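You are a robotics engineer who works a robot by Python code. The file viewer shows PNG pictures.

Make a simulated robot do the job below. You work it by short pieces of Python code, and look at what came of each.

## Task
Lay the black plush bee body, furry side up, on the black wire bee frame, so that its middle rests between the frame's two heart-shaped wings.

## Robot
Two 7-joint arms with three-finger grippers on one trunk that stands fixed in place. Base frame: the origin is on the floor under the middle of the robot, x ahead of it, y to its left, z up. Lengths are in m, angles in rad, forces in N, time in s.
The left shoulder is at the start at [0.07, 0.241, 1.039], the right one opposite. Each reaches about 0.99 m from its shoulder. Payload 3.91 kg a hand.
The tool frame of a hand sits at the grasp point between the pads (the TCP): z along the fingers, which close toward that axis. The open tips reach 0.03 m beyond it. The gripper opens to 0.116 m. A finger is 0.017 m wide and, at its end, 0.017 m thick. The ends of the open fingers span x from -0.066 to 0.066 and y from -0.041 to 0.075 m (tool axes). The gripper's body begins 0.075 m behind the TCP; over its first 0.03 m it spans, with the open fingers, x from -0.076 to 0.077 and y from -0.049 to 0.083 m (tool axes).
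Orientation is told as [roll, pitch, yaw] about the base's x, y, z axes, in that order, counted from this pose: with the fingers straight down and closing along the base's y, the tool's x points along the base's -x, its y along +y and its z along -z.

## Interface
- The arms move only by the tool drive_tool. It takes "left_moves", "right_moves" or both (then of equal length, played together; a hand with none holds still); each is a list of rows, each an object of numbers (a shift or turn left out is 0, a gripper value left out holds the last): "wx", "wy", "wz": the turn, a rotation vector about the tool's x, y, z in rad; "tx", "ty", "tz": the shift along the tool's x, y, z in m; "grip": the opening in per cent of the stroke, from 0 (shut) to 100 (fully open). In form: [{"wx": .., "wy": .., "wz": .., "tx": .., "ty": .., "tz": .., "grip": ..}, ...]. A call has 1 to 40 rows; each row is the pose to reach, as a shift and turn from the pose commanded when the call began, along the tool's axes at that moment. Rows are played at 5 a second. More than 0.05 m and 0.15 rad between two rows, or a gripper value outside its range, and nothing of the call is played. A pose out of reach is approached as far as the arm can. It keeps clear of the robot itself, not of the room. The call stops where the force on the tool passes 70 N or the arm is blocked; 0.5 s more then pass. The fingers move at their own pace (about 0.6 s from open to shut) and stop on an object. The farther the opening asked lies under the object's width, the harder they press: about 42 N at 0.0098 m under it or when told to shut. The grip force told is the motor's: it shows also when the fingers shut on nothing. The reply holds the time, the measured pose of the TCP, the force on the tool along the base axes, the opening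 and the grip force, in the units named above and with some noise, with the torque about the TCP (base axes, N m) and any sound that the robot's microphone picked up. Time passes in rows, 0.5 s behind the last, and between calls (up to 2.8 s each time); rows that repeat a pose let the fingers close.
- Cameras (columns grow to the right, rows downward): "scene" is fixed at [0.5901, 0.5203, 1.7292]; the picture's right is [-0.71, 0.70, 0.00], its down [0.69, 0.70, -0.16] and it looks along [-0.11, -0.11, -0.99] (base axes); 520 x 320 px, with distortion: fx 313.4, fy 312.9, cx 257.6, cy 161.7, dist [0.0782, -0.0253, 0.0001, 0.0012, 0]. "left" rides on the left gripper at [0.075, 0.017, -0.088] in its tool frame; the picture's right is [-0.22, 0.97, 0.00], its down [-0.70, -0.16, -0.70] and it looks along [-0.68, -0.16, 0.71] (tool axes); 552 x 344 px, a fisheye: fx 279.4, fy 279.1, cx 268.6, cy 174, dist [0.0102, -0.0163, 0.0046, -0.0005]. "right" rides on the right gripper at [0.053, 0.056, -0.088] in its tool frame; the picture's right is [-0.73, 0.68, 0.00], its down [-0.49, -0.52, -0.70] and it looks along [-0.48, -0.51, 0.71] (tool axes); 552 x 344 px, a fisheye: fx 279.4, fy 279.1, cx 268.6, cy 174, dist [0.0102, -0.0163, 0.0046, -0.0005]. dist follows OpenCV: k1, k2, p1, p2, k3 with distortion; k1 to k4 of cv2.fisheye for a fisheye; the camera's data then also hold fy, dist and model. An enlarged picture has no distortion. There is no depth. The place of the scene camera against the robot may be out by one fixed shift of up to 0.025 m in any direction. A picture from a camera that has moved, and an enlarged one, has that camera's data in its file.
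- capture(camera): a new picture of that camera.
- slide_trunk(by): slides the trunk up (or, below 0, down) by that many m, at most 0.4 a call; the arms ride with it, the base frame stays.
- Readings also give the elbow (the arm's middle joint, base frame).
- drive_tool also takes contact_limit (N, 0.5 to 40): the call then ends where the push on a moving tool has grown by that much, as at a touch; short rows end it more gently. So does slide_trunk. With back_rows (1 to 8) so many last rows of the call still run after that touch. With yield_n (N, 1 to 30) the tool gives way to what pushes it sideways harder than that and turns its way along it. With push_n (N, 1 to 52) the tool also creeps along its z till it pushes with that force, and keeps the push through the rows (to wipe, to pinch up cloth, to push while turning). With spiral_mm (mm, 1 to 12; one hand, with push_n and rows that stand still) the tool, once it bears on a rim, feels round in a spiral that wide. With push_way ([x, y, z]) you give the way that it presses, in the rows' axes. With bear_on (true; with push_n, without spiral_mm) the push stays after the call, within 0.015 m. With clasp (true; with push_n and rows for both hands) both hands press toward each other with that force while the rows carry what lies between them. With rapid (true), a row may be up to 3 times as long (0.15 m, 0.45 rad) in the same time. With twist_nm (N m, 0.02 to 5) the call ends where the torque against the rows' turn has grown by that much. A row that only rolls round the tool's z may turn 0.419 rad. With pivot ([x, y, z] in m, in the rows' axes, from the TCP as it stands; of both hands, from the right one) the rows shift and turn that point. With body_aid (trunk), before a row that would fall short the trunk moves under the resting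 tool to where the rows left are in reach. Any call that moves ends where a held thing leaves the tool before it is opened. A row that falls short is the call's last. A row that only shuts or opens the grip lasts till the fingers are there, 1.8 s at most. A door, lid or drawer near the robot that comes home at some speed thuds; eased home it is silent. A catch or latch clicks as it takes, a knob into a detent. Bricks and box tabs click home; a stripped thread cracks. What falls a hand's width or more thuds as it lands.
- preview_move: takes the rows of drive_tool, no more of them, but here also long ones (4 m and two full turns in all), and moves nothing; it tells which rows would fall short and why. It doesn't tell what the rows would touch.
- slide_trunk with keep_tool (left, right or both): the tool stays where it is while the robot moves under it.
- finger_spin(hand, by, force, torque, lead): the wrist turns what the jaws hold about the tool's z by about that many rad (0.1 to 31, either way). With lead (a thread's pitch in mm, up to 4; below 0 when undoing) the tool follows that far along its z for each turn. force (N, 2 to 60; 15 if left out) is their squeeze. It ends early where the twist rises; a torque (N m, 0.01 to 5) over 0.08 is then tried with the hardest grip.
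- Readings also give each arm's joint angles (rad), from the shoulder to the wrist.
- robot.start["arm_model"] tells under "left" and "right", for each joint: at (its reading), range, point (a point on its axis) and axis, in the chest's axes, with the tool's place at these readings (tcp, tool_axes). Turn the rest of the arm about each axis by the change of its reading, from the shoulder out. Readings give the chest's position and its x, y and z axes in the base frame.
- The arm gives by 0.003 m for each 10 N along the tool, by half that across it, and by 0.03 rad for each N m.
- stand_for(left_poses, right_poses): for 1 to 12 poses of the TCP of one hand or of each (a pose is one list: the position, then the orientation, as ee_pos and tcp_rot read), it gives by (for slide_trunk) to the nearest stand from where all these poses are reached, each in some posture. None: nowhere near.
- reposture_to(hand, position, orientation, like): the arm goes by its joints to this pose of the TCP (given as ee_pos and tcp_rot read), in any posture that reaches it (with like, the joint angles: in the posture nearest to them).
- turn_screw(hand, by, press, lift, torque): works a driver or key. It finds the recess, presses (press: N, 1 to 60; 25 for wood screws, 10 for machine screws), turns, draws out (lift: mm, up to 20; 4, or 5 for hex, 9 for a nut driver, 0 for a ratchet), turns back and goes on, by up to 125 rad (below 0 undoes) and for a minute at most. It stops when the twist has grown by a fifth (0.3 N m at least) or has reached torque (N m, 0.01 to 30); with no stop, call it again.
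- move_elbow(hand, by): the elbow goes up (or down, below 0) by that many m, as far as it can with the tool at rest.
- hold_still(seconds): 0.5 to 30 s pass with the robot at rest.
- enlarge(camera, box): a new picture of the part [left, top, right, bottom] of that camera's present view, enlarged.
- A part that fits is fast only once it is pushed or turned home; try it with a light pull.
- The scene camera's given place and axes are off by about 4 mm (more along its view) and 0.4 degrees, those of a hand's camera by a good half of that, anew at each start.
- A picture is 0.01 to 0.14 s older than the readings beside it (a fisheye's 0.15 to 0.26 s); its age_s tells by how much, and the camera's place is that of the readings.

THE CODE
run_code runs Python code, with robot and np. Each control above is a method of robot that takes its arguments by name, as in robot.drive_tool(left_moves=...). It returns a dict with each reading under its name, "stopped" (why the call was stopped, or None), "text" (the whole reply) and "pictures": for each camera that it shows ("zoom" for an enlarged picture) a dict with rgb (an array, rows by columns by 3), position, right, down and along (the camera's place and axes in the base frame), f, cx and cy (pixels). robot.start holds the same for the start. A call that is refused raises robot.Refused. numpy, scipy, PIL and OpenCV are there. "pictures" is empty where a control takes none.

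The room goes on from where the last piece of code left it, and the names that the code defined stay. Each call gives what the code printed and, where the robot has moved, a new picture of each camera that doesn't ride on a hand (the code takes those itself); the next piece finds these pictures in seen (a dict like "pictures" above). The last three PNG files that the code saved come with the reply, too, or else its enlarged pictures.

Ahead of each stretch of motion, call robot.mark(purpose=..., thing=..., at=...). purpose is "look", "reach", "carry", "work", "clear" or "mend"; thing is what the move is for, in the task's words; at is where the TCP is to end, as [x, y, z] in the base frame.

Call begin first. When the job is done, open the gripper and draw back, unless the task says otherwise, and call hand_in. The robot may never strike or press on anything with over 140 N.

Request:
begin()

```text
The code runs in /workdir/runs/start0.
time: 0.0
left_ee_pos: [0.3893, 0.5965, 1.0014]
left_tcp_rot: [0.002, -0.001, 0.0]
left_ft_force: [-0.4, 0.0, -0.3]
left_ft_torque: [-0.03, 0.0, 0.01]
left_opening: 0.116
left_grasp_force: 0.0
left_joint angles: [2.747, -0.007, -1.021, 1.848, 0.749, -1.311, -0.792]
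left_elbow: [0.2271, 0.2641, 1.3705]
right_ee_pos: [0.4287, 0.0725, 1.0088]
right_tcp_rot: [0.0, 0.002, 0.001]
right_ft_force: [-0.9, -0.6, 0.8]
right_ft_torque: [-0.01, 0.0, 0.03]
right_opening: 0.1159
right_grasp_force: 0.1
right_joint angles: [2.246, 0.283, 1.407, 1.841, 1.667, 1.747, -2.215]
right_elbow: [0.3596, -0.3139, 1.2628]
trunk travel left (down, up): [-0.576, 0.264]
chest position: [0.003, 0.001, 1.0374]
chest axes: [[1.0, 0.0004, -0.0033], [-0.0004, 1.0, -0.0014], [0.0033, 0.0014, 1.0]]
at 0 s; pictures: scene
```

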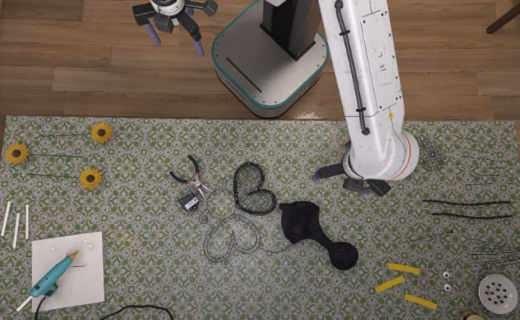

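```python
from PIL import Image
import cv2
def save(p,name): Image.fromarray(p['rgb']).save(name)
print({k:v for k,v in robot.start.items() if k not in('pictures',)})
s0=robot.start['pictures']['scene']; print({k:v for k,v in s0.items() if k!='rgb'})
z=robot.enlarge(camera='scene',box=[165,140,375,290]); z0=z['pictures']['zoom']; save(z0,'z0.png'); print({k:v for k,v in z0.items() if k!='rgb'}, z0['rgb'].shape)
l0=robot.capture(camera='left')['pictures']['left']; save(l0,'l0.png')
r0=robot.capture(camera='right')['pictures']['right']; save(r0,'r0.png')
print({k:v for k,v in l0.items() if k!='rgb'});print({k:v for k,v in r0.items() if k!='rgb'})
```

```text
{'stopped': None, 'text': 'time: 0.0\nleft_ee_pos: [0.3893, 0.5965, 1.0014]\nleft_tcp_rot: [0.002, -0.001, 0.0]\nleft_ft_force: [-0.4, 0.0, -0.3]\nleft_ft_torque: [-0.03, 0.0, 0.01]\nleft_opening: 0.116\nleft_grasp_force: 0.0\nleft_joint angles: [2.747, -0.007, -1.021, 1.848, 0.749, -1.311, -0.792]\nleft_elbow: [0.2271, 0.2641, 1.3705]\nright_ee_pos: [0.4287, 0.0725, 1.0088]\nright_tcp_rot: [0.0, 0.002, 0.001]\nright_ft_force: [-0.9, -0.6, 0.8]\nright_ft_torque: [-0.01, 0.0, 0.03]\nright_opening: 0.1159\nright_grasp_force: 0.1\nright_joint angles: [2.246, 0.283, 1.407, 1.841, 1.667, 1.747, -2.215]\nright_elbow: [0.3596, -0.3139, 1.2628]\ntrunk travel left (down, up): [-0.576, 0.264]\nchest position: [0.003, 0.001, 1.0374]\nchest axes: [[1.0, 0.0004, -0.0033], [-0.0004, 1.0, -0.0014], [0.0033, 0.0014, 1.0]]', 'time': 0.0, 'left_ee_pos': [0.3893, 0.5965, 1.0014], 'left_tcp_rot': [0.002, -0.001, 0.0], 'left_ft_force': [-0.4, 0.0, -0.3], 'left_ft_torque': [-0.03, 0.0, 0.01], 'left_opening': 0.116, 'left_grasp_force': 0.0, 'left_joint angles': [2.747, -0.007, -1.021, 1.848, 0.749, -1.311, -0.792], 'left_elbow': [0.2271, 0.2641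, 1.3705], 'right_ee_pos': [0.4287, 0.0725, 1.0088], 'right_tcp_rot': [0.0, 0.002, 0.001], 'right_ft_force': [-0.9, -0.6, 0.8], 'right_ft_torque': [-0.01, 0.0, 0.03], 'right_opening': 0.1159, 'right_grasp_force': 0.1, 'right_joint angles': [2.246, 0.283, 1.407, 1.841, 1.667, 1.747, -2.215], 'right_elbow': [0.3596, -0.3139, 1.2628], 'trunk travel left (down, up)': [-0.576, 0.264], 'chest position': [0.003, 0.001, 1.0374], 'chest axes': [[1.0, 0.0004, -0.0033], [-0.0004, 1.0, -0.0014], [0.0033, 0.0014, 1.0]], 'arm_model': {'left': {'at': [2.74628, -0.00733, -1.02102, 1.84918, 0.74822, -1.31004, -0.79238], 'range': [[-1.15192, 2.96706], [-0.40143, 2.56563], [-2.56563, 2.56563], [0.03491, 2.51327], [-2.86234, 2.86234], [-2.86234, 2.86234], [-3.00197, 3.00197]], 'point': [[0.0666, 0.1637, 0.0008], [0.0666, 0.2396, 0.0009], [0.109, 0.2386, 0.1035], [0.2237, 0.2642, 0.3367], [0.2851, 0.3741, 0.3091], [0.381, 0.5921, 0.1926], [0.3813, 0.5923, 0.1376]], 'axis': [[0.0, -1.0, -0.0014], [-0.9242, -0.0005, 0.382], [-0.382, 0.0085, -0.9241], [-0.7865, 0.522, 0.3299], [-0.3616, -0.8224, 0.4392], [0.6132, -0.6094, 0.5026], [-0.0064, -0.0024, 1.0]], 'slides': [False, False, False, False, False, False, False], 'tcp': [0.3824, 0.5927, -0.0324], 'tool_axes': [[-1.0, 0.0003, -0.0064], [0.0003, 1.0, 0.0024], [0.0064, 0.0024, -1.0]]}, 'right': {'at': [2.24572, 0.28309, 1.40691, 1.8415, 1.66696, 1.74742, -2.21482], 'range': [[-1.15192, 2.96706], [-0.40143, 2.56563], [-2.56563, 2.56563], [0.03491, 2.51327], [-2.86234, 2.86234], [-2.86234, 2.86234], [-3.00197, 3.00197]], 'point': [[0.0666, -0.1665, 0.0004], [0.0666, -0.2424, 0.0003], [0.1496, -0.2735, 0.0671], [0.3536, -0.3153, 0.2246], [0.393, -0.1926, 0.2295], [0.4209, 0.0693, 0.1988], [0.4212, 0.0694, 0.1438]], 'axis': [[0.0, -1.0, -0.0014], [0.6274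, 0.0011, -0.7787], [0.7477, -0.2801, 0.6021], [-0.5835, 0.1556, 0.797], [0.1054, 0.9877, -0.1156], [-0.6899, 0.5212, -0.5024], [0.0049, 0.0023, -1.0]], 'slides': [False, False, False, False, False, False, False], 'tcp': [0.422, 0.0698, -0.0262], 'tool_axes': [[-1.0, 0.0002, -0.0049], [0.0001, 1.0, 0.0023], [0.0049, 0.0023, -1.0]]}}}
{'position': array([0.5901, 0.5203, 1.7292]), 'right': array([-0.713 ,  0.7011,  0.    ]), 'down': array([ 0.6925,  0.7043, -0.1564]), 'along': array([-0.1097, -0.1116, -0.9877]), 'f': 313.4, 'cx': 257.6, 'cy': 161.7, 'fy': 312.9, 'dist': array([ 0.0782, -0.0253,  0.0001,  0.0012,  0.    ]), 'model': 'radial', 'age_s': 0.041}
{'position': array([0.5901, 0.5203, 1.7292]), 'right': array([-0.713 ,  0.7011,  0.    ]), 'down': array([ 0.6925,  0.7043, -0.1564]), 'along': array([-0.1097, -0.1116, -0.9877]), 'f': 676.7, 'cx': 234.1, 'cy': 46.8, 'age_s': 0.041} (321, 520, 3)
{'position': array([0.3145, 0.613 , 1.0899]), 'right': array([2.233e-01, 9.747e-01, 1.000e-04]), 'down': array([ 0.6957, -0.1594,  0.7004]), 'along': array([ 0.6827, -0.1562, -0.7138]), 'f': 279.4, 'cx': 268.6, 'cy': 174.0, 'fy': 279.1, 'dist': array([ 0.0102, -0.0163,  0.0046, -0.0005]), 'model': 'fisheye', 'age_s': 0.176}
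{'position': array([0.376 , 0.1301, 1.0968]), 'right': array([ 0.7328,  0.6804, -0.0012]), 'down': array([ 0.4872, -0.5234,  0.6991]), 'along': array([ 0.475 , -0.5129, -0.715 ]), 'f': 279.4, 'cx': 268.6, 'cy': 174.0, 'fy': 279.1, 'dist': array([ 0.0102, -0.0163,  0.0046, -0.0005]), 'model': 'fisheye', 'age_s': 0.245}
at 0 s; pictures: z0.png, l0.png, r0.png
```

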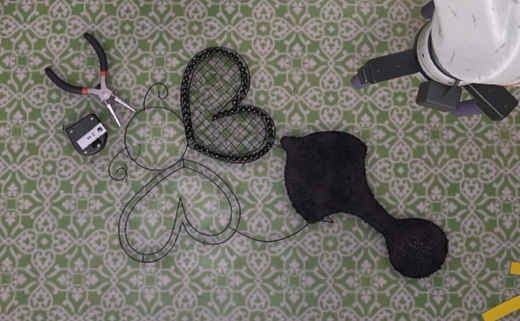

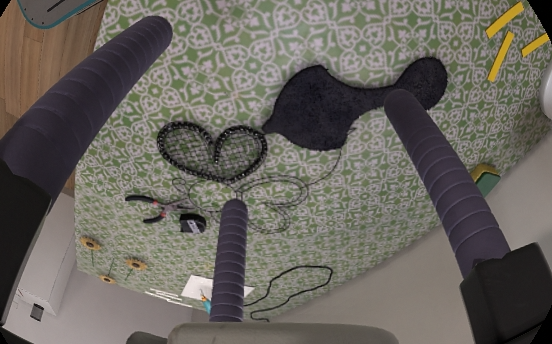

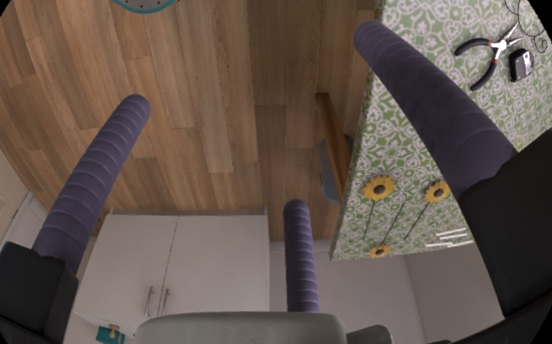

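```python
def zoom(cam,box,name,gamma=1.0,scale=2):
    p=robot.enlarge(camera=cam,box=box)['pictures']['zoom']
    im=(255*(p['rgb']/255.)**gamma).astype(np.uint8)
    im=cv2.resize(im,None,fx=scale,fy=scale,interpolation=cv2.INTER_CUBIC)
    Image.fromarray(im).save(name)
    print(name,{k:v for k,v in p.items() if k!='rgb'},p['rgb'].shape)
    return p
zA=zoom('scene',[255,190,375,280],'zA.png',0.6)
zB=zoom('scene',[180,155,320,270],'zB.png',0.8)
zC=zoom('left',[240,30,470,190],'zC.png',0.6)
```

```text
zA.png {'position': array([0.5901, 0.5203, 1.7292]), 'right': array([-0.713 ,  0.7011,  0.    ]), 'down': array([ 0.6925,  0.7043, -0.1564]), 'along': array([-0.1097, -0.1116, -0.9877]), 'f': 1127.6, 'cx': 56.0, 'cy': -100.9, 'age_s': 0.041} (321, 520, 3)
zB.png {'position': array([0.5901, 0.5203, 1.7292]), 'right': array([-0.713 ,  0.7011,  0.    ]), 'down': array([ 0.6925,  0.7043, -0.1564]), 'along': array([-0.1097, -0.1116, -0.9877]), 'f': 881.0, 'cx': 281.2, 'cy': 18.7, 'age_s': 0.041} (321, 520, 3)
zC.png {'position': array([0.3145, 0.613 , 1.0899]), 'right': array([2.233e-01, 9.747e-01, 1.000e-04]), 'down': array([ 0.6957, -0.1594,  0.7004]), 'along': array([ 0.6827, -0.1562, -0.7138]), 'f': 497.5, 'cx': 55.9, 'cy': 435.8, 'age_s': 0.176} (552, 552, 3)
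at 0 s; pictures: zA.png, zB.png, zC.png
```

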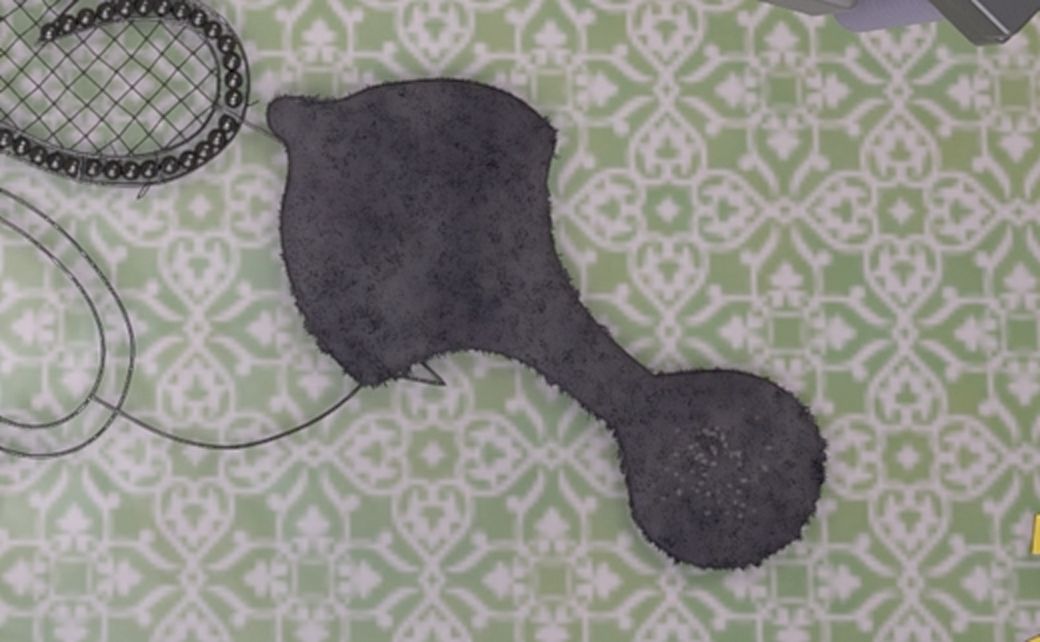

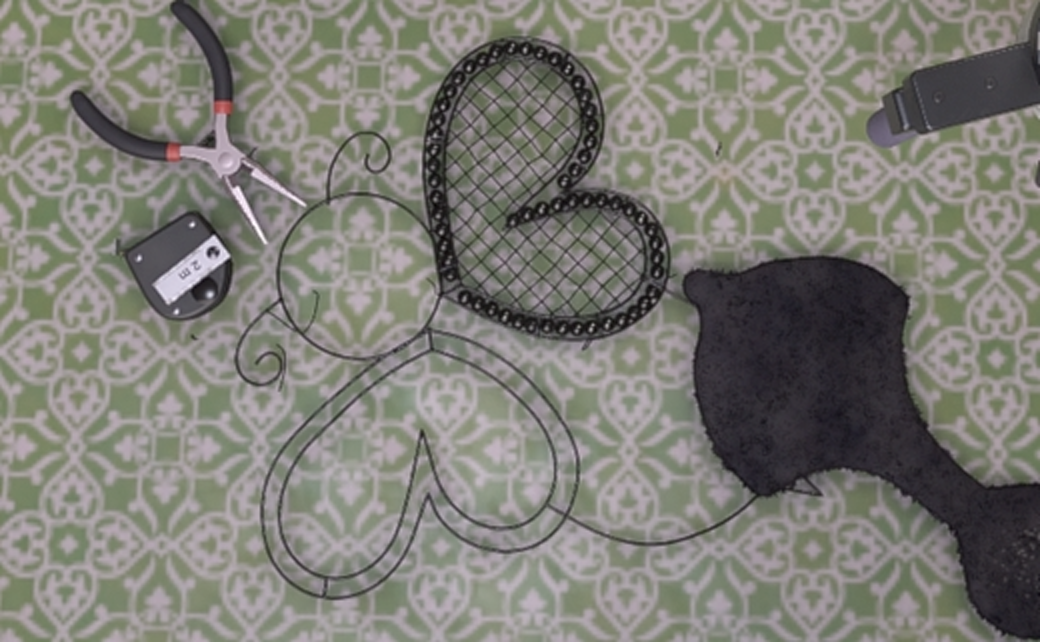

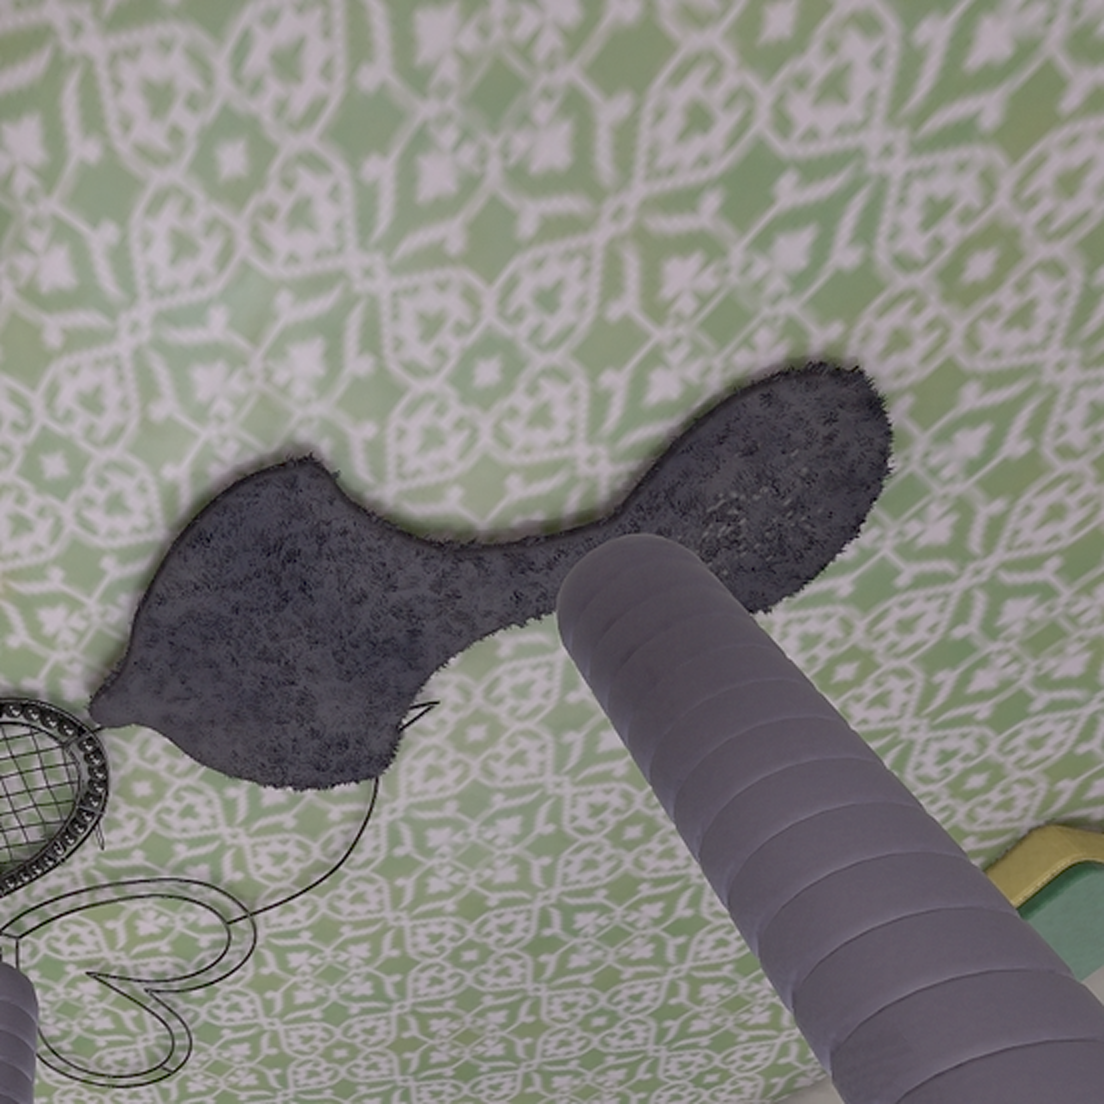

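```python
from scipy.spatial.transform import Rotation as Rot
from scipy.optimize import least_squares
def camR(p): 
    M=np.array([p['right'],p['down'],p['along']]); U,_,Vt=np.linalg.svd(M); return U@Vt
def proj(p,P,dpos=np.zeros(3),drot=np.zeros(3)):
    P=np.asarray(P,float); R=camR(p)@Rot.from_rotvec(drot).as_matrix().T
    X=(P-(np.array(p['position'])+dpos))@R.T
    fx=p['f']; fy=p.get('fy',fx); m=p.get('model')
    if m=='fisheye':
        r=np.hypot(X[...,0],X[...,1])+1e-12; th=np.arctan2(r,X[...,2]); k=p['dist']
        td=th*(1+k[0]*th**2+k[1]*th**4+k[2]*th**6+k[3]*th**8)
        x=X[...,0]/r*td; y=X[...,1]/r*td
    else:
        x=X[...,0]/X[...,2]; y=X[...,1]/X[...,2]
        if m=='radial':
            k1,k2,p1,p2,k3=p['dist']; r2=x*x+y*y; g=1+k1*r2+k2*r2**2+k3*r2**3
            x,y=x*g+2*p1*x*y+p2*(r2+2*x*x), y*g+p1*(r2+2*y*y)+2*p2*x*y
    return np.stack([fx*x+p['cx'],fy*y+p['cy']],-1)
def ray(p,uv,drot=np.zeros(3)):
    uv=np.asarray(uv,float).reshape(-1,1,2); fx=p['f']; fy=p.get('fy',fx); m=p.get('model')
    K=np.array([[fx,0,p['cx']],[0,fy,p['cy']],[0,0,1]])
    if m=='fisheye': n=cv2.fisheye.undistortPoints(uv,K,np.array(p['dist'],float))
    elif m=='radial': n=cv2.undistortPoints(uv,K,np.array(p['dist'],float))
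    else: n=cv2.undistortPoints(uv,K,None)
    d=np.c_[n.reshape(-1,2),np.ones(len(n))]@(camR(p)@Rot.from_rotvec(drot).as_matrix().T)
    return d/np.linalg.norm(d,axis=1)[:,None]
def onplane(p,uv,h,dpos=np.zeros(3),drot=np.zeros(3)):
    d=ray(p,uv,drot); o=np.array(p['position'])+dpos
    return o+d*((h-o[2])/d[:,2])[:,None]
def tri(obs):
    A=np.zeros((3,3));b=np.zeros(3)
    for p,uv in obs:
        d=ray(p,uv)[0];M=np.eye(3)-np.outer(d,d);A+=M;b+=M@np.array(p['position'])
    X=np.linalg.solve(A,b)
    return X,[np.round(proj(p,X)-uv,1) for p,uv in obs]
print('sting',tri([(zA,(444/2,384/2)),(zC,(438/2,703/2))]))
print('plush tail',tri([(zA,(270/2,108/2)),(zC,(90/2,716/2))]))
print('heart notch',tri([(zB,(422/2,431/2)),(zC,(88/2,973/2))]))
print('plier pivot L,R',tri([(l0,(163,209)),(r0,(500,46))]))
print('plier pivot L,S',tri([(l0,(163,209)),(zB,(227/2,160/2))]))
print('plier pivot R,S',tri([(r0,(500,46)),(zB,(227/2,160/2))]))
```

```text
sting (array([0.55764593, 0.68412925, 0.77257035]), [array([1.3, 1.2]), array([-1.9,  0.3])])
plush tail (array([0.52966946, 0.55390053, 0.77803188]), [array([0.8, 1.4]), array([-1.7, -0.1])])
heart notch (array([0.68625606, 0.51318073, 0.77014701]), [array([1.1, 2.1]), array([-2.4, -0.1])])
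plier pivot L,R (array([0.66962336, 0.31809336, 0.76484375]), [array([-0.3, -1.2]), array([1.1, 1.3])])
plier pivot L,S (array([0.65937066, 0.33156912, 0.77850794]), [array([1.3, 0.2]), array([-0.4, -2.3])])
plier pivot R,S (array([0.66683887, 0.32471628, 0.75789592]), [array([ 0.6, -4. ]), array([-6. , -0.3])])
at 0 s; pictures: none, as the robot has not moved
```

```python
def ortho(p,h,xr,yr,res=0.001,dpos=np.zeros(3),drot=np.zeros(3)):
    # rows: x increasing downward, cols: y increasing to the right (view from above)
    xs=np.arange(xr[0],xr[1],res); ys=np.arange(yr[0],yr[1],res)
    X,Y=np.meshgrid(xs,ys,indexing='ij'); P=np.stack([X,Y,np.full_like(X,h)],-1)
    uv=proj(p,P,dpos,drot).astype(np.float32)
    im=cv2.remap(p['rgb'],uv[...,0],uv[...,1],cv2.INTER_CUBIC)
    return im
zS=robot.enlarge(camera='scene',box=[130,110,450,310])['pictures']['zoom']
xr=(0.30,0.90);yr=(0.15,0.95)
oS=ortho(zS,0.76,xr,yr);oL=ortho(l0,0.76,xr,yr);oR=ortho(r0,0.76,xr,yr)
for n,o in(('oS',oS),('oL',oL),('oR',oR)): Image.fromarray(o).save(n+'.png')
```

```text
at 0 s; pictures: oS.png, oL.png, oR.png
```

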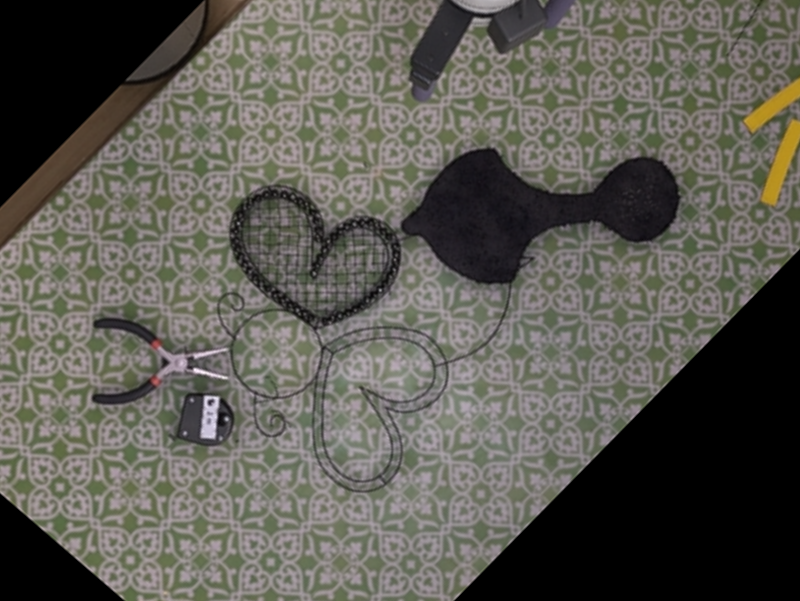

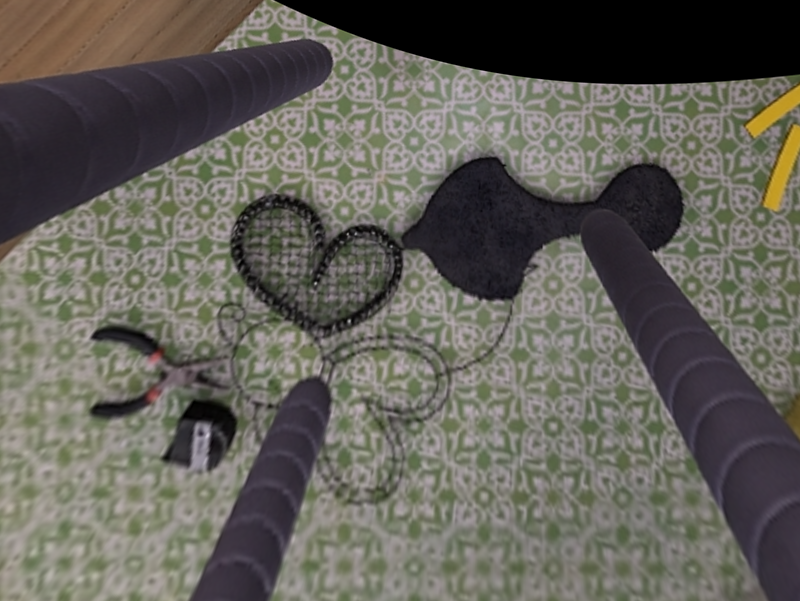

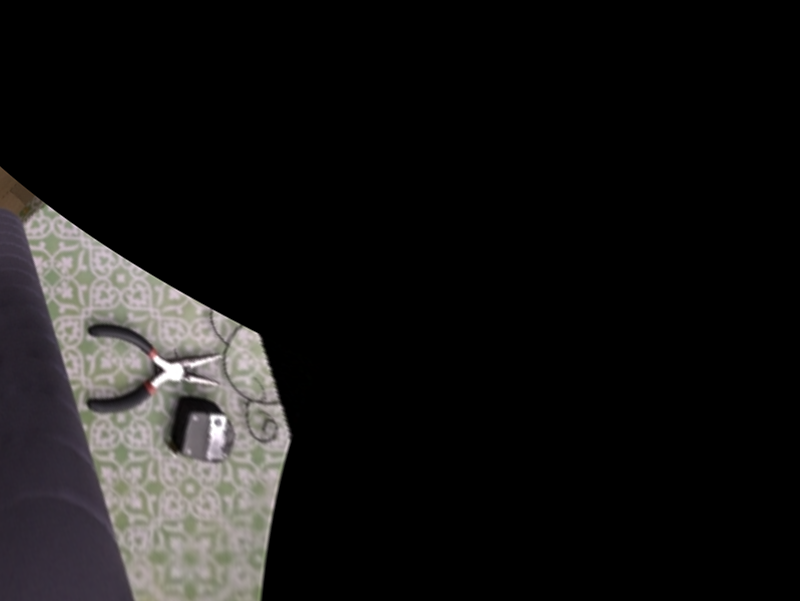

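```python
def gray(o): return cv2.GaussianBlur(o[...,2].astype(np.float32),(0,0),1.0)
def valid(o):
    g=o.astype(int); m=(g[...,1]>85)&(g[...,1]>g[...,0]-15)
    return m
def matches(pA,pB,h,xr,yr,cA=(np.zeros(3),np.zeros(3)),cB=(np.zeros(3),np.zeros(3)),W=25,S=16,step=25,thr=0.75,res=0.001):
    oA=ortho(pA,h,xr,yr,res,*cA);oB=ortho(pB,h,xr,yr,res,*cB);gA,gB=gray(oA),gray(oB);vA,vB=valid(oA),valid(oB);out=[]
    for i in range(W+S,gA.shape[0]-W-S,step):
        for j in range(W+S,gA.shape[1]-W-S,step):
            if vA[i-W:i+W+1,j-W:j+W+1].mean()<0.97 or vB[i-W:i+W+1,j-W:j+W+1].mean()<0.97: continue
            r=cv2.matchTemplate(gB[i-W-S:i+W+S+1,j-W-S:j+W+S+1],gA[i-W:i+W+1,j-W:j+W+1],cv2.TM_CCOEFF_NORMED)
            a,b=np.unravel_index(r.argmax(),r.shape)
            if r[a,b]<thr or a in(0,2*S) or b in(0,2*S): continue
            da=0.5*(r[a-1,b]-r[a+1,b])/(r[a-1,b]-2*r[a,b]+r[a+1,b]);db=0.5*(r[a,b-1]-r[a,b+1])/(r[a,b-1]-2*r[a,b]+r[a,b+1])
            PA=np.array([xr[0]+i*res,yr[0]+j*res,h]);PB=PA+np.array([a+da-S,b+db-S,0])*res
            out.append((proj(pA,PA,*cA),proj(pB,PB,*cB)))
    return np.array(out)
mLS=matches(l0,s0,0.762,(0.25,1.0),(0.1,1.1));mRS=matches(r0,s0,0.762,(0.4,1.1),(-0.3,0.5))
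print(len(mLS),len(mRS))
def resf(x):
    h=x[0];cS=(x[1:4],x[4:7]);cL=(x[7:10],x[10:13]);cR=(x[13:16],x[16:19])
    a=(proj(s0,onplane(l0,mLS[:,0],h,*cL),*cS)-mLS[:,1]).ravel()/0.3
    b=(proj(s0,onplane(r0,mRS[:,0],h,*cR),*cS)-mRS[:,1]).ravel()/0.3
    return np.r_[a,b,x[1:4]/0.013,x[4:7]/0.005,x[7:10]/0.002,x[10:13]/0.004,x[13:16]/0.002,x[16:19]/0.004]
sol=least_squares(resf,np.r_[0.762,np.zeros(18)],loss='soft_l1');x=sol.x
print(np.round(x,4),np.std(sol.fun[:-18])*0.3); print(np.round(np.sqrt(np.diag(np.linalg.inv(sol.jac.T@sol.jac))),4))
H=x[0];cS=(x[1:4],x[4:7]);cL=(x[7:10],x[10:13])
```

```text
229 76
[ 1.2226e+00 -2.1100e-01 -3.5960e-01 -5.1290e-01 -1.3633e+00  5.3580e-01
 -1.1070e-01  1.4610e-01 -9.0000e-04 -3.2000e-03 -6.2160e-01  1.3616e+00
  2.5000e-03 -3.2000e-03  1.4000e-03  1.2640e-01  8.1800e-02 -5.5620e-01
  2.1600e-01] 53.55334291023341
[0.006  0.0054 0.0078 0.0067 0.0036 0.0067 0.0102 0.0068 0.0023 0.0052
 0.0142 0.0101 0.0051 0.0051 0.0027 0.0059 0.005  0.0016 0.0147]
at 0 s; pictures: none, as the robot has not moved
```

```python
x0=np.r_[0.762,np.zeros(18)]
r=resf(x0)[:-18].reshape(-1,2)*0.3; print(np.percentile(np.abs(r),[10,50,90,99,100],axis=0))
n=np.linalg.norm(r,axis=1); print(np.where(n>10)); 
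print(np.r_[mLS,mRS][n>10][:10])
```

```text
[[ 11.51994598  10.57666948]
 [ 52.8209915   60.07870905]
 [113.93462322 147.8517387 ]
 [164.81334069 230.07691823]
 [178.01791386 262.08269233]]
(array([  1,   2,   3,   4,   5,   6,   7,   8,   9,  10,  11,  12,  13,
        14,  15,  16,  17,  18,  19,  20,  21,  22,  23,  24,  25,  26,
        27,  28,  29,  30,  31,  32,  33,  34,  35,  36,  37,  38,  39,
        40,  41,  42,  43,  44,  45,  46,  47,  48,  49,  50,  51,  52,
        53,  54,  55,  56,  57,  58,  59,  60,  61,  62,  63,  64,  65,
        66,  67,  68,  69,  70,  71,  72,  73,  74,  75,  76,  77,  78,
        79,  80,  81,  82,  83,  84,  85,  86,  87,  88,  89,  90,  91,
        92,  93,  94,  95,  96,  97,  98,  99, 100, 101, 102, 103, 104,
       105, 106, 107, 108, 109, 110, 111, 112, 113, 114, 115, 116, 117,
       118, 119, 120, 121, 122, 123, 124, 125, 126, 127, 128, 129, 130,
       131, 132, 133, 134, 135, 136, 137, 138, 139, 140, 141, 142, 143,
       144, 145, 146, 147, 148, 149, 150, 151, 152, 153, 154, 155, 156,
       157, 158, 159, 160, 161, 162, 163, 164, 165, 166, 167, 168, 169,
       170, 171, 172, 173, 174, 175, 176, 177, 178, 179, 180, 181, 182,
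       183, 184, 185, 186, 187, 188, 189, 190, 191, 192, 193, 194, 195,
       196, 197, 198, 199, 200, 201, 202, 203, 204, 205, 206, 207, 208,
       209, 210, 211, 212, 213, 214, 215, 216, 217, 218, 219, 220, 221,
       222, 223, 224, 225, 226, 227, 228, 230, 231, 232, 233, 234, 235,
       236, 237, 238, 239, 240, 241, 242, 243, 244, 245, 246, 247, 248,
       249, 250, 251, 252, 253, 254, 255, 256, 257, 258, 259, 260, 261,
       262, 263, 264, 265, 266, 267, 268, 269, 270, 271, 272, 273, 274,
       275, 276, 277, 278, 279, 280, 281, 282, 283, 284, 285, 286, 287,
       288, 289, 290, 291, 292, 293, 294, 295, 296, 297, 298, 299, 300,
       301, 302, 303, 304]),)
[[[203.6315021   39.2334874 ]
  [302.2121466  162.83347303]]

 [[191.65109465  62.58652062]
  [290.73071168 162.73924548]]

 [[210.06499937  57.29628636]
  [296.56880395 168.47039804]]

 [[229.29316771  52.19147802]
  [302.31528475 174.22973686]]

 [[290.28017273  38.75039453]
  [320.14037359 191.84701719]]

 [[311.04248748  35.11530534]
  [326.16002615 197.81759638]]

 [[331.65342113  31.98047554]
  [332.21234688 203.79033561]]

 [[351.89851175  29.36588082]
  [338.37217427 209.93204384]]

 [[371.58509192  27.27238209]
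  [344.58923942 216.04779612]]

 [[390.55157547  25.68328938]
  [350.85206954 222.18933683]]]
at 0 s; pictures: none, as the robot has not moved
```

```python
_ray=ray
def ray(p,uv,drot=np.zeros(3)): return _ray(p,np.ascontiguousarray(np.array(uv,float)).copy(),drot)
r=resf(x0)[:-18].reshape(-1,2)*0.3; print(np.percentile(np.abs(r),[10,50,90,99,100],axis=0))
sol=least_squares(resf,x0,loss='soft_l1',x_scale=0.005);x=sol.x
np.set_printoptions(suppress=True,precision=4)
print(np.round(x,4),np.std(sol.fun[:-18])*0.3); print(np.round(np.sqrt(np.diag(np.linalg.inv(sol.jac.T@sol.jac))),4))
H=x[0];cS=(x[1:4],x[4:7]);cL=(x[7:10],x[10:13])
xr=(0.42,0.82);yr=(0.30,0.87)
oS=ortho(z0,H+0.003,xr,yr,0.0005,*cS);oL=ortho(l0,H+0.003,xr,yr,0.0005,*cL)
def grid(o,xr,yr,res,st=0.05):
    o=o.copy()
    for X in np.arange(np.ceil(xr[0]/st)*st,xr[1],st):
        i=int(round((X-xr[0])/res));cv2.line(o,(0,i),(12,i),(255,0,0),1);cv2.putText(o,'%.2f'%X,(14,i+4),0,0.45,(255,0,0),1)
    for Y in np.arange(np.ceil(yr[0]/st)*st,yr[1],st):
        j=int(round((Y-yr[0])/res));cv2.line(o,(j,0),(j,12),(255,0,0),1);cv2.putText(o,'%.2f'%Y,(j-15,26),0,0.45,(255,0,0),1)
    return o
Image.fromarray(grid(oS,xr,yr,0.0005)).save('oS.png');Image.fromarray(grid(oL,xr,yr,0.0005)).save('oL.png')
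```

```text
[[0.30418954 0.94349888]
 [0.85708363 1.9774937 ]
 [1.45383987 2.52917407]
 [2.16595003 4.19486018]
 [2.87537615 4.47960509]]
[ 0.7474  0.0121 -0.0056  0.0102  0.009  -0.0005  0.0018  0.0001 -0.0003
 -0.0015  0.0046  0.0017  0.0015 -0.0003  0.0004  0.0012  0.0032 -0.0006
 -0.0023] 0.07969324150743266
[0.0028 0.0029 0.0029 0.0043 0.0023 0.0022 0.0026 0.0016 0.002  0.0019
 0.0005 0.0005 0.0026 0.0016 0.002  0.0019 0.001  0.001  0.0027]
at 0 s; pictures: oS.png, oL.png
```

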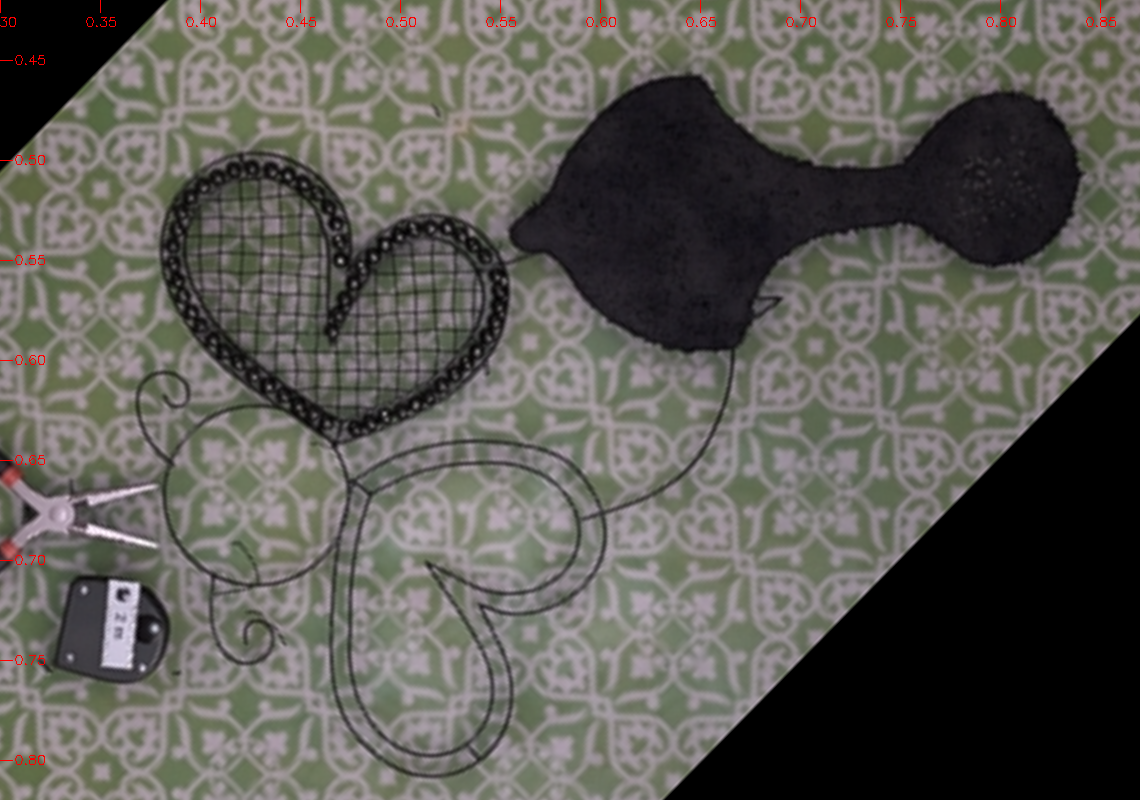

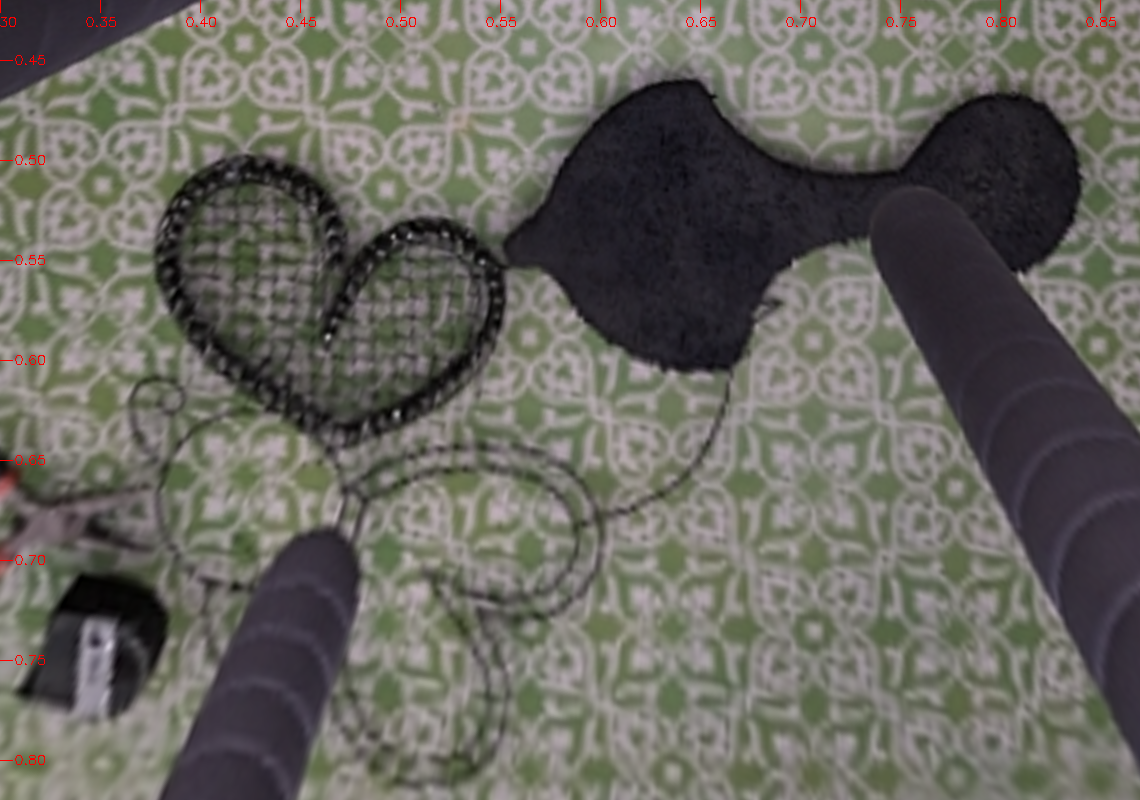

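```python
zG=zoom('scene',[125,0,230,65],'zG.png',0.7)
zT=zoom('left',[290,50,400,120],'zT.png',0.6)
zF=zoom('left',[150,110,300,250],'zF.png',0.7)
```

```text
zG.png {'position': array([0.5901, 0.5203, 1.7292]), 'right': array([-0.713 ,  0.7011,  0.    ]), 'down': array([ 0.6925,  0.7043, -0.1564]), 'along': array([-0.1097, -0.1116, -0.9877]), 'f': 1576.2, 'cx': 656.2, 'cy': 799.6, 'age_s': 0.041} (321, 520, 3)
zT.png {'position': array([0.3145, 0.613 , 1.0899]), 'right': array([0.2233, 0.9747, 0.0001]), 'down': array([ 0.6957, -0.1594,  0.7004]), 'along': array([ 0.6827, -0.1562, -0.7138]), 'f': 1174.7, 'cx': -91.6, 'cy': 695.0, 'age_s': 0.176} (552, 552, 3)
zF.png {'position': array([0.3145, 0.613 , 1.0899]), 'right': array([0.2233, 0.9747, 0.0001]), 'down': array([ 0.6957, -0.1594,  0.7004]), 'along': array([ 0.6827, -0.1562, -0.7138]), 'f': 952.6, 'cx': 441.6, 'cy': 252.5, 'age_s': 0.176} (552, 552, 3)
at 0 s; pictures: zG.png, zT.png, zF.png
```

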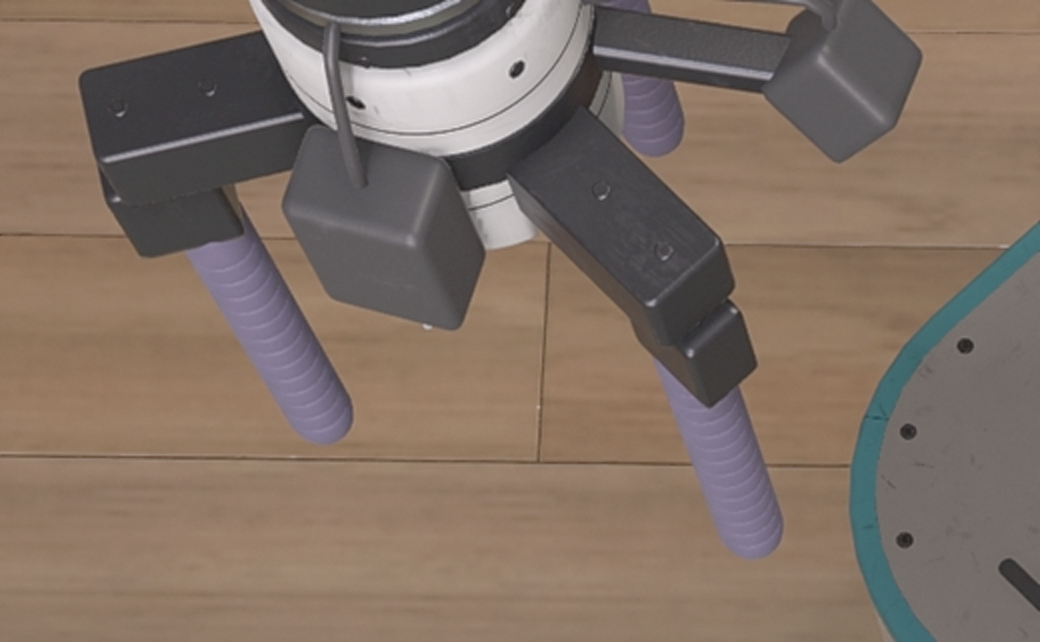

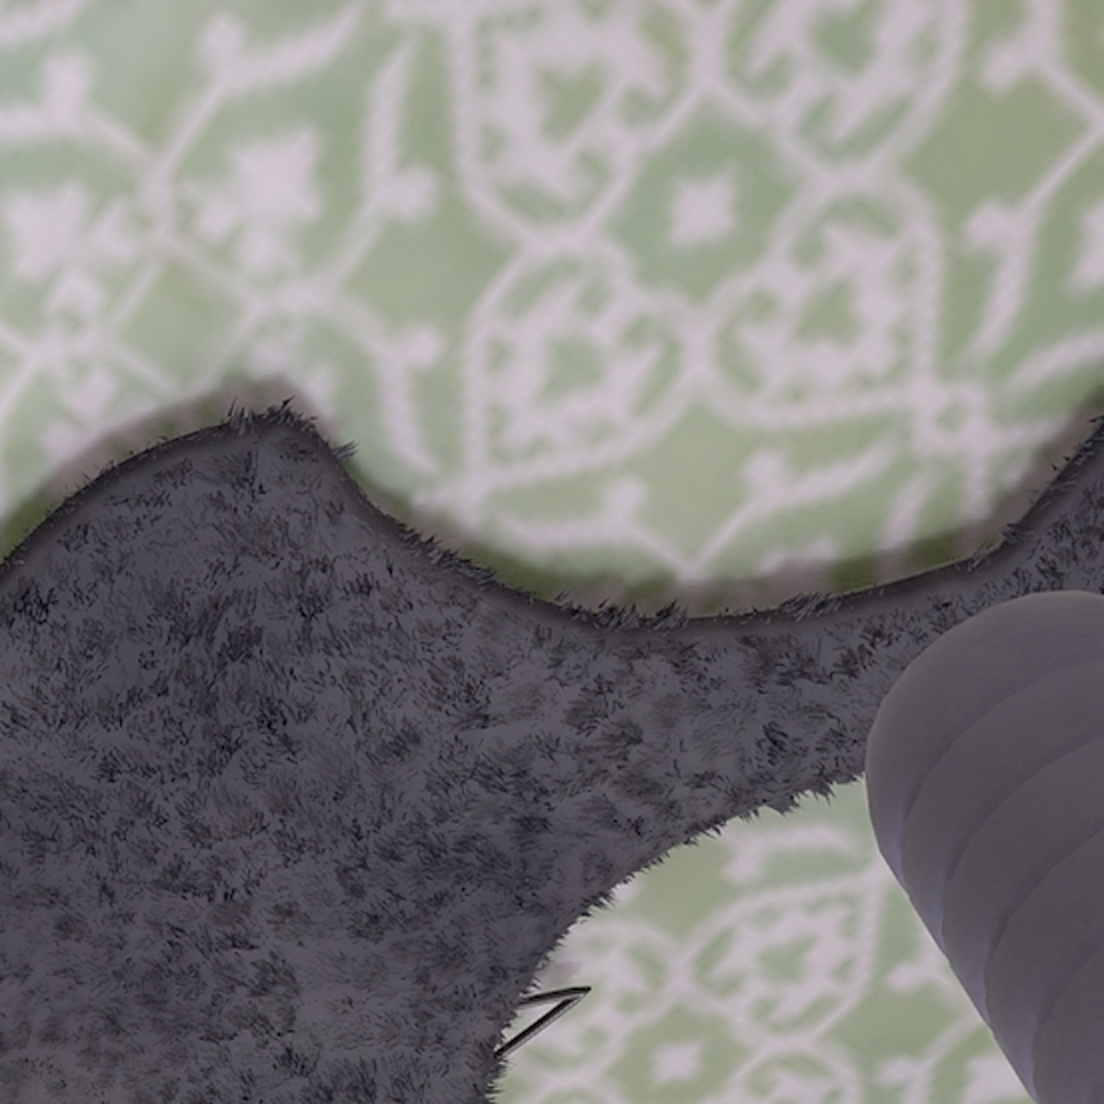

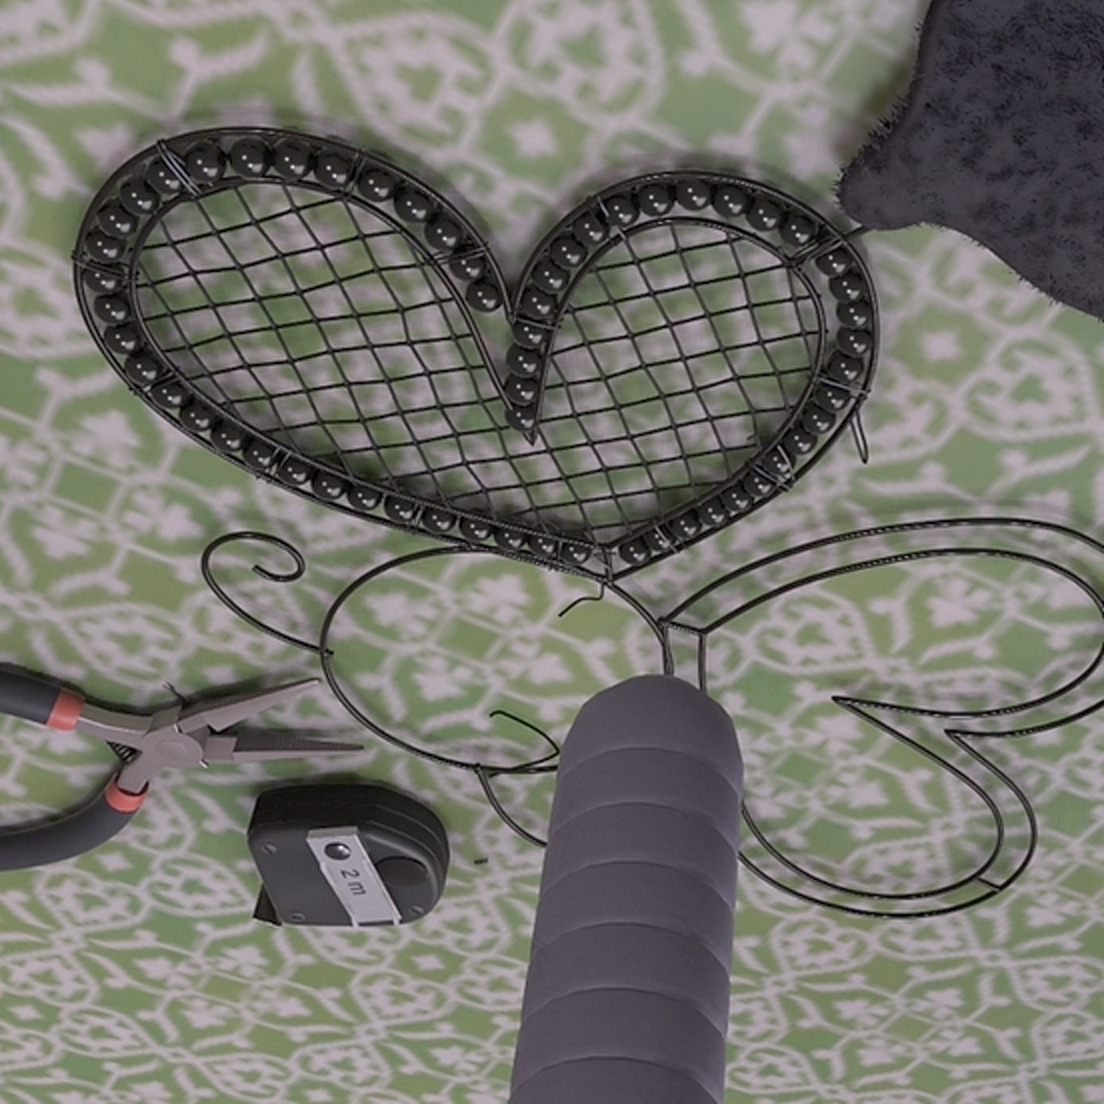

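```python
from scipy import ndimage as ni
res=0.00025;xr=(0.44,0.62);yr=(0.553,0.86)
o=ortho(zA,H+0.008,xr,yr,res,*cS)
m=(o[...,1]<75)&(o.sum(-1)>0); m=ni.binary_opening(ni.binary_fill_holes(m),iterations=8)
lab,n=ni.label(m); m=lab==(1+np.argmax(ni.sum(m,lab,range(1,n+1))))
ij=np.argwhere(m);pts=ij*res+[xr[0],yr[0]];C=pts.mean(0);w,V=np.linalg.eigh(np.cov(pts.T));u=V[:,1]*np.sign(V[1,1]);v=np.array([-u[1],u[0]])
s=(pts-C)@u;t=(pts-C)@v
print('centroid',C,'axis to head',np.degrees(np.arctan2(u[1],u[0])),'s range',s.min(),s.max())
for a in np.arange(-0.02,0.1,0.005):
    k=np.abs(s-a)<0.0005;print(round(a,3),np.round([t[k].min(),t[k].max()],4))
D=ni.distance_transform_edt(~m)*res-ni.distance_transform_edt(m)*res
mxr,myr,mres=xr,yr,res
def sd(P): return ni.map_coordinates(D,((np.atleast_2d(P)-[mxr[0],myr[0]])/mres).T,order=1)
cont=max(cv2.findContours(m.astype(np.uint8),cv2.RETR_EXTERNAL,cv2.CHAIN_APPROX_NONE)[0],key=len)[:,0,::-1]*res+[xr[0],yr[0]]
outline=np.c_[(cont-C)@u,(cont-C)@v]
yawG=np.arctan2(u[1],u[0])
def fingers(c,yaw,r): return np.array([c+r*np.array([np.cos(yaw+a),np.sin(yaw+a)]) for a in np.radians([90,210,330])])
for sg in (0.02,0.025,0.03,0.035,0.04,0.045):
    so=least_squares(lambda q: sd(fingers(C+sg*u+q[0]*v,yawG,q[1]))-0.0085,[-0.007,0.03],diff_step=0.02)
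    F=fingers(C+sg*u+so.x[0]*v,yawG,so.x[1]);e=0.002
    print(sg,so.x,C+sg*u+so.x[0]*v,'normal along s',np.round((sd(F+e*u)-sd(F-e*u))/2/e,2))
R0=np.diag([-1.,1,-1])
def Rtool(rpy): return Rot.from_euler('xyz',rpy).as_matrix()@R0
def rows(p0,Ra,poses):
    out=[]
    for p,R,g in poses:
        t=Ra.T@(np.array(p)-p0);w=Rot.from_matrix(Ra.T@R).as_rotvec()
        d=dict(tx=t[0],ty=t[1],tz=t[2],wx=w[0],wy=w[1],wz=w[2])
        if g is not None:d['grip']=g
        out.append({k:float(x) for k,x in d.items()})
    return out
p0=np.array(robot.start['left_ee_pos']);Ra=Rtool(robot.start['left_tcp_rot'])
yawP=np.radians(-69.5)
seq=[([0.525,0.73,0.84],Rtool([0,0,yawG]),None),([0.525,0.73,0.779],Rtool([0,0,yawG]),None),([0.525,0.73,0.84],Rtool([0,0,yawG]),None),([0.58,0.62,0.85],Rtool([0,0,(yawG+yawP)/2]),None),([0.635,0.49,0.84],Rtool([0,0,yawP]),None),([0.635,0.49,0.785],Rtool([0,0,yawP]),None)]
print(robot.preview_move(left_moves=rows(p0,Ra,seq))['text'])
```

```text
centroid [0.5225 0.6883] axis to head 96.4368268711092 s range -0.13520272303648312 0.15327101532663007
-0.02 [-0.0586  0.0489]
-0.015 [-0.0546  0.043 ]
-0.01 [-0.0517  0.0379]
-0.005 [-0.049   0.0326]
0.0 [-0.0266  0.0285]
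0.005 [-0.0237  0.0267]
0.01 [-0.0223  0.0243]
0.015 [-0.0193  0.0219]
0.02 [-0.0196  0.0187]
0.025 [-0.0194  0.0179]
0.03 [-0.0188  0.016 ]
0.035 [-0.0171  0.0162]
0.04 [-0.0207  0.0149]
0.045 [-0.0169  0.0141]
0.05 [-0.018   0.0135]
0.055 [-0.0178  0.0167]
0.06 [-0.0171  0.0143]
0.065 [-0.0187  0.0173]
0.07 [-0.0258  0.0215]
0.075 [-0.0271  0.028 ]
0.08 [-0.0337  0.0313]
0.085 [-0.0373  0.0342]
0.09 [-0.0416  0.0377]
0.095 [-0.0417  0.0403]
0.02 [-0.014   0.0337] [0.5342 0.7097] normal along s [0.72 0.71 0.03]
0.025 [-0.0164  0.0415] [0.536  0.7149] normal along s [ 0.16  0.77 -0.6 ]
0.03 [-0.0166  0.0412] [0.5357 0.7199] normal along s [ 0.4   0.71 -0.53]
0.035 [-0.0168  0.0416] [0.5353 0.7249] normal along s [-0.12  0.7  -0.65]
0.04 [-0.0195  0.0436] [0.5374 0.7302] normal along s [ 0.38  0.78 -0.51]
0.045 [-0.0139  0.0348] [0.5313 0.7345] normal along s [ 0.01  0.39 -0.62]
every row is in reach
at 0 s; pictures: scene
```

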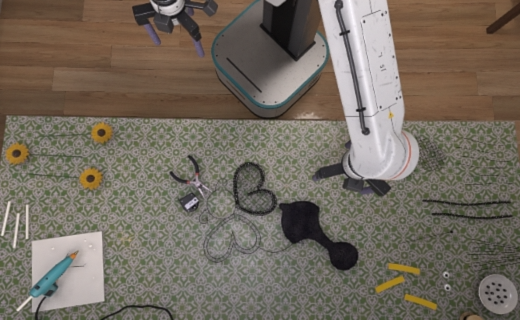

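```python
def plushmask(o,thr=62):
    g=cv2.GaussianBlur(o.astype(np.float32),(0,0),2)
    m=(g[...,1]<thr)&(g[...,1]-g[...,2]<7)&(o.sum(-1)>0)
    m=ni.binary_opening(ni.binary_fill_holes(m),iterations=8);m=ni.gaussian_filter(m.astype(float),6)>0.5
    lab,n=ni.label(m); return lab==(1+np.argmax(ni.sum(m,lab,range(1,n+1))))
m=plushmask(o)
ij=np.argwhere(m);pts=ij*res+[xr[0],yr[0]];C=pts.mean(0);w,V=np.linalg.eigh(np.cov(pts.T));u=V[:,1]*np.sign(V[1,1]);v=np.array([-u[1],u[0]])
s=(pts-C)@u;t=(pts-C)@v
print('centroid',C,'axis to head',np.degrees(np.arctan2(u[1],u[0])),'s range',s.min(),s.max())
D=ni.distance_transform_edt(~m)*res-ni.distance_transform_edt(m)*res
cont=max(cv2.findContours(m.astype(np.uint8),cv2.RETR_EXTERNAL,cv2.CHAIN_APPROX_NONE)[0],key=len)[:,0,::-1]*res+[xr[0],yr[0]]
outline=np.c_[(cont-C)@u,(cont-C)@v]
yawG=np.arctan2(u[1],u[0])
vis=(255*(o/255.)**0.6).astype(np.uint8)
cv2.polylines(vis,[((cont-[xr[0],yr[0]])/res)[:,::-1].astype(np.int32)],True,(255,255,0),1)
for sg in (0.025,0.03,0.035,0.04,0.045):
    so=least_squares(lambda q: sd(fingers(C+sg*u+q[0]*v,yawG,q[1]))-0.0085,[-0.007,0.03],diff_step=0.02)
    F=fingers(C+sg*u+so.x[0]*v,yawG,so.x[1]);e=0.002
    print(sg,so.x,C+sg*u+so.x[0]*v,'normal along s',np.round((sd(F+e*u)-sd(F-e*u))/2/e,2))
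    if sg==0.035:
        for f in F: cv2.circle(vis,tuple(int(a) for a in ((f-[xr[0],yr[0]])/res)[::-1]),int(0.0085/res),(255,0,0),2)
        for f in fingers(C+sg*u+so.x[0]*v,yawG,0.046): cv2.circle(vis,tuple(int(a) for a in ((f-[xr[0],yr[0]])/res)[::-1]),int(0.0085/res),(0,0,255),2)
        for r_ in (0.04,0.046,0.055,0.0665): print(r_,sd(fingers(C+sg*u+so.x[0]*v,yawG,r_))-0.0085)
Image.fromarray(vis).save('vis.png')
```

```text
centroid [0.5226 0.6877] axis to head 96.47762030959821 s range -0.13415991134561453 0.15263073152657072
0.025 [-0.0114  0.0327] [0.531  0.7138] normal along s [0.18 0.76 0.03]
0.03 [-0.0126  0.036 ] [0.5317 0.7189] normal along s [ 0.29  0.76 -0.53]
0.035 [-0.0138  0.0377] [0.5323 0.724 ] normal along s [-0.06  0.63 -0.63]
0.04 [ 0.0018 -0.003   0.001 ]
0.046 [ 0.0078 -0.0046  0.0005]
0.055 [ 0.0168 -0.0086 -0.0012]
0.0665 [ 0.0281 -0.0186 -0.002 ]
0.04 [-0.0148  0.0386] [0.5327 0.7291] normal along s [ 0.25  0.47 -0.51]
0.045 [-0.0146  0.0362] [0.5319 0.7341] normal along s [ 0.2   0.29 -0.53]
at 0 s; pictures: vis.png
```

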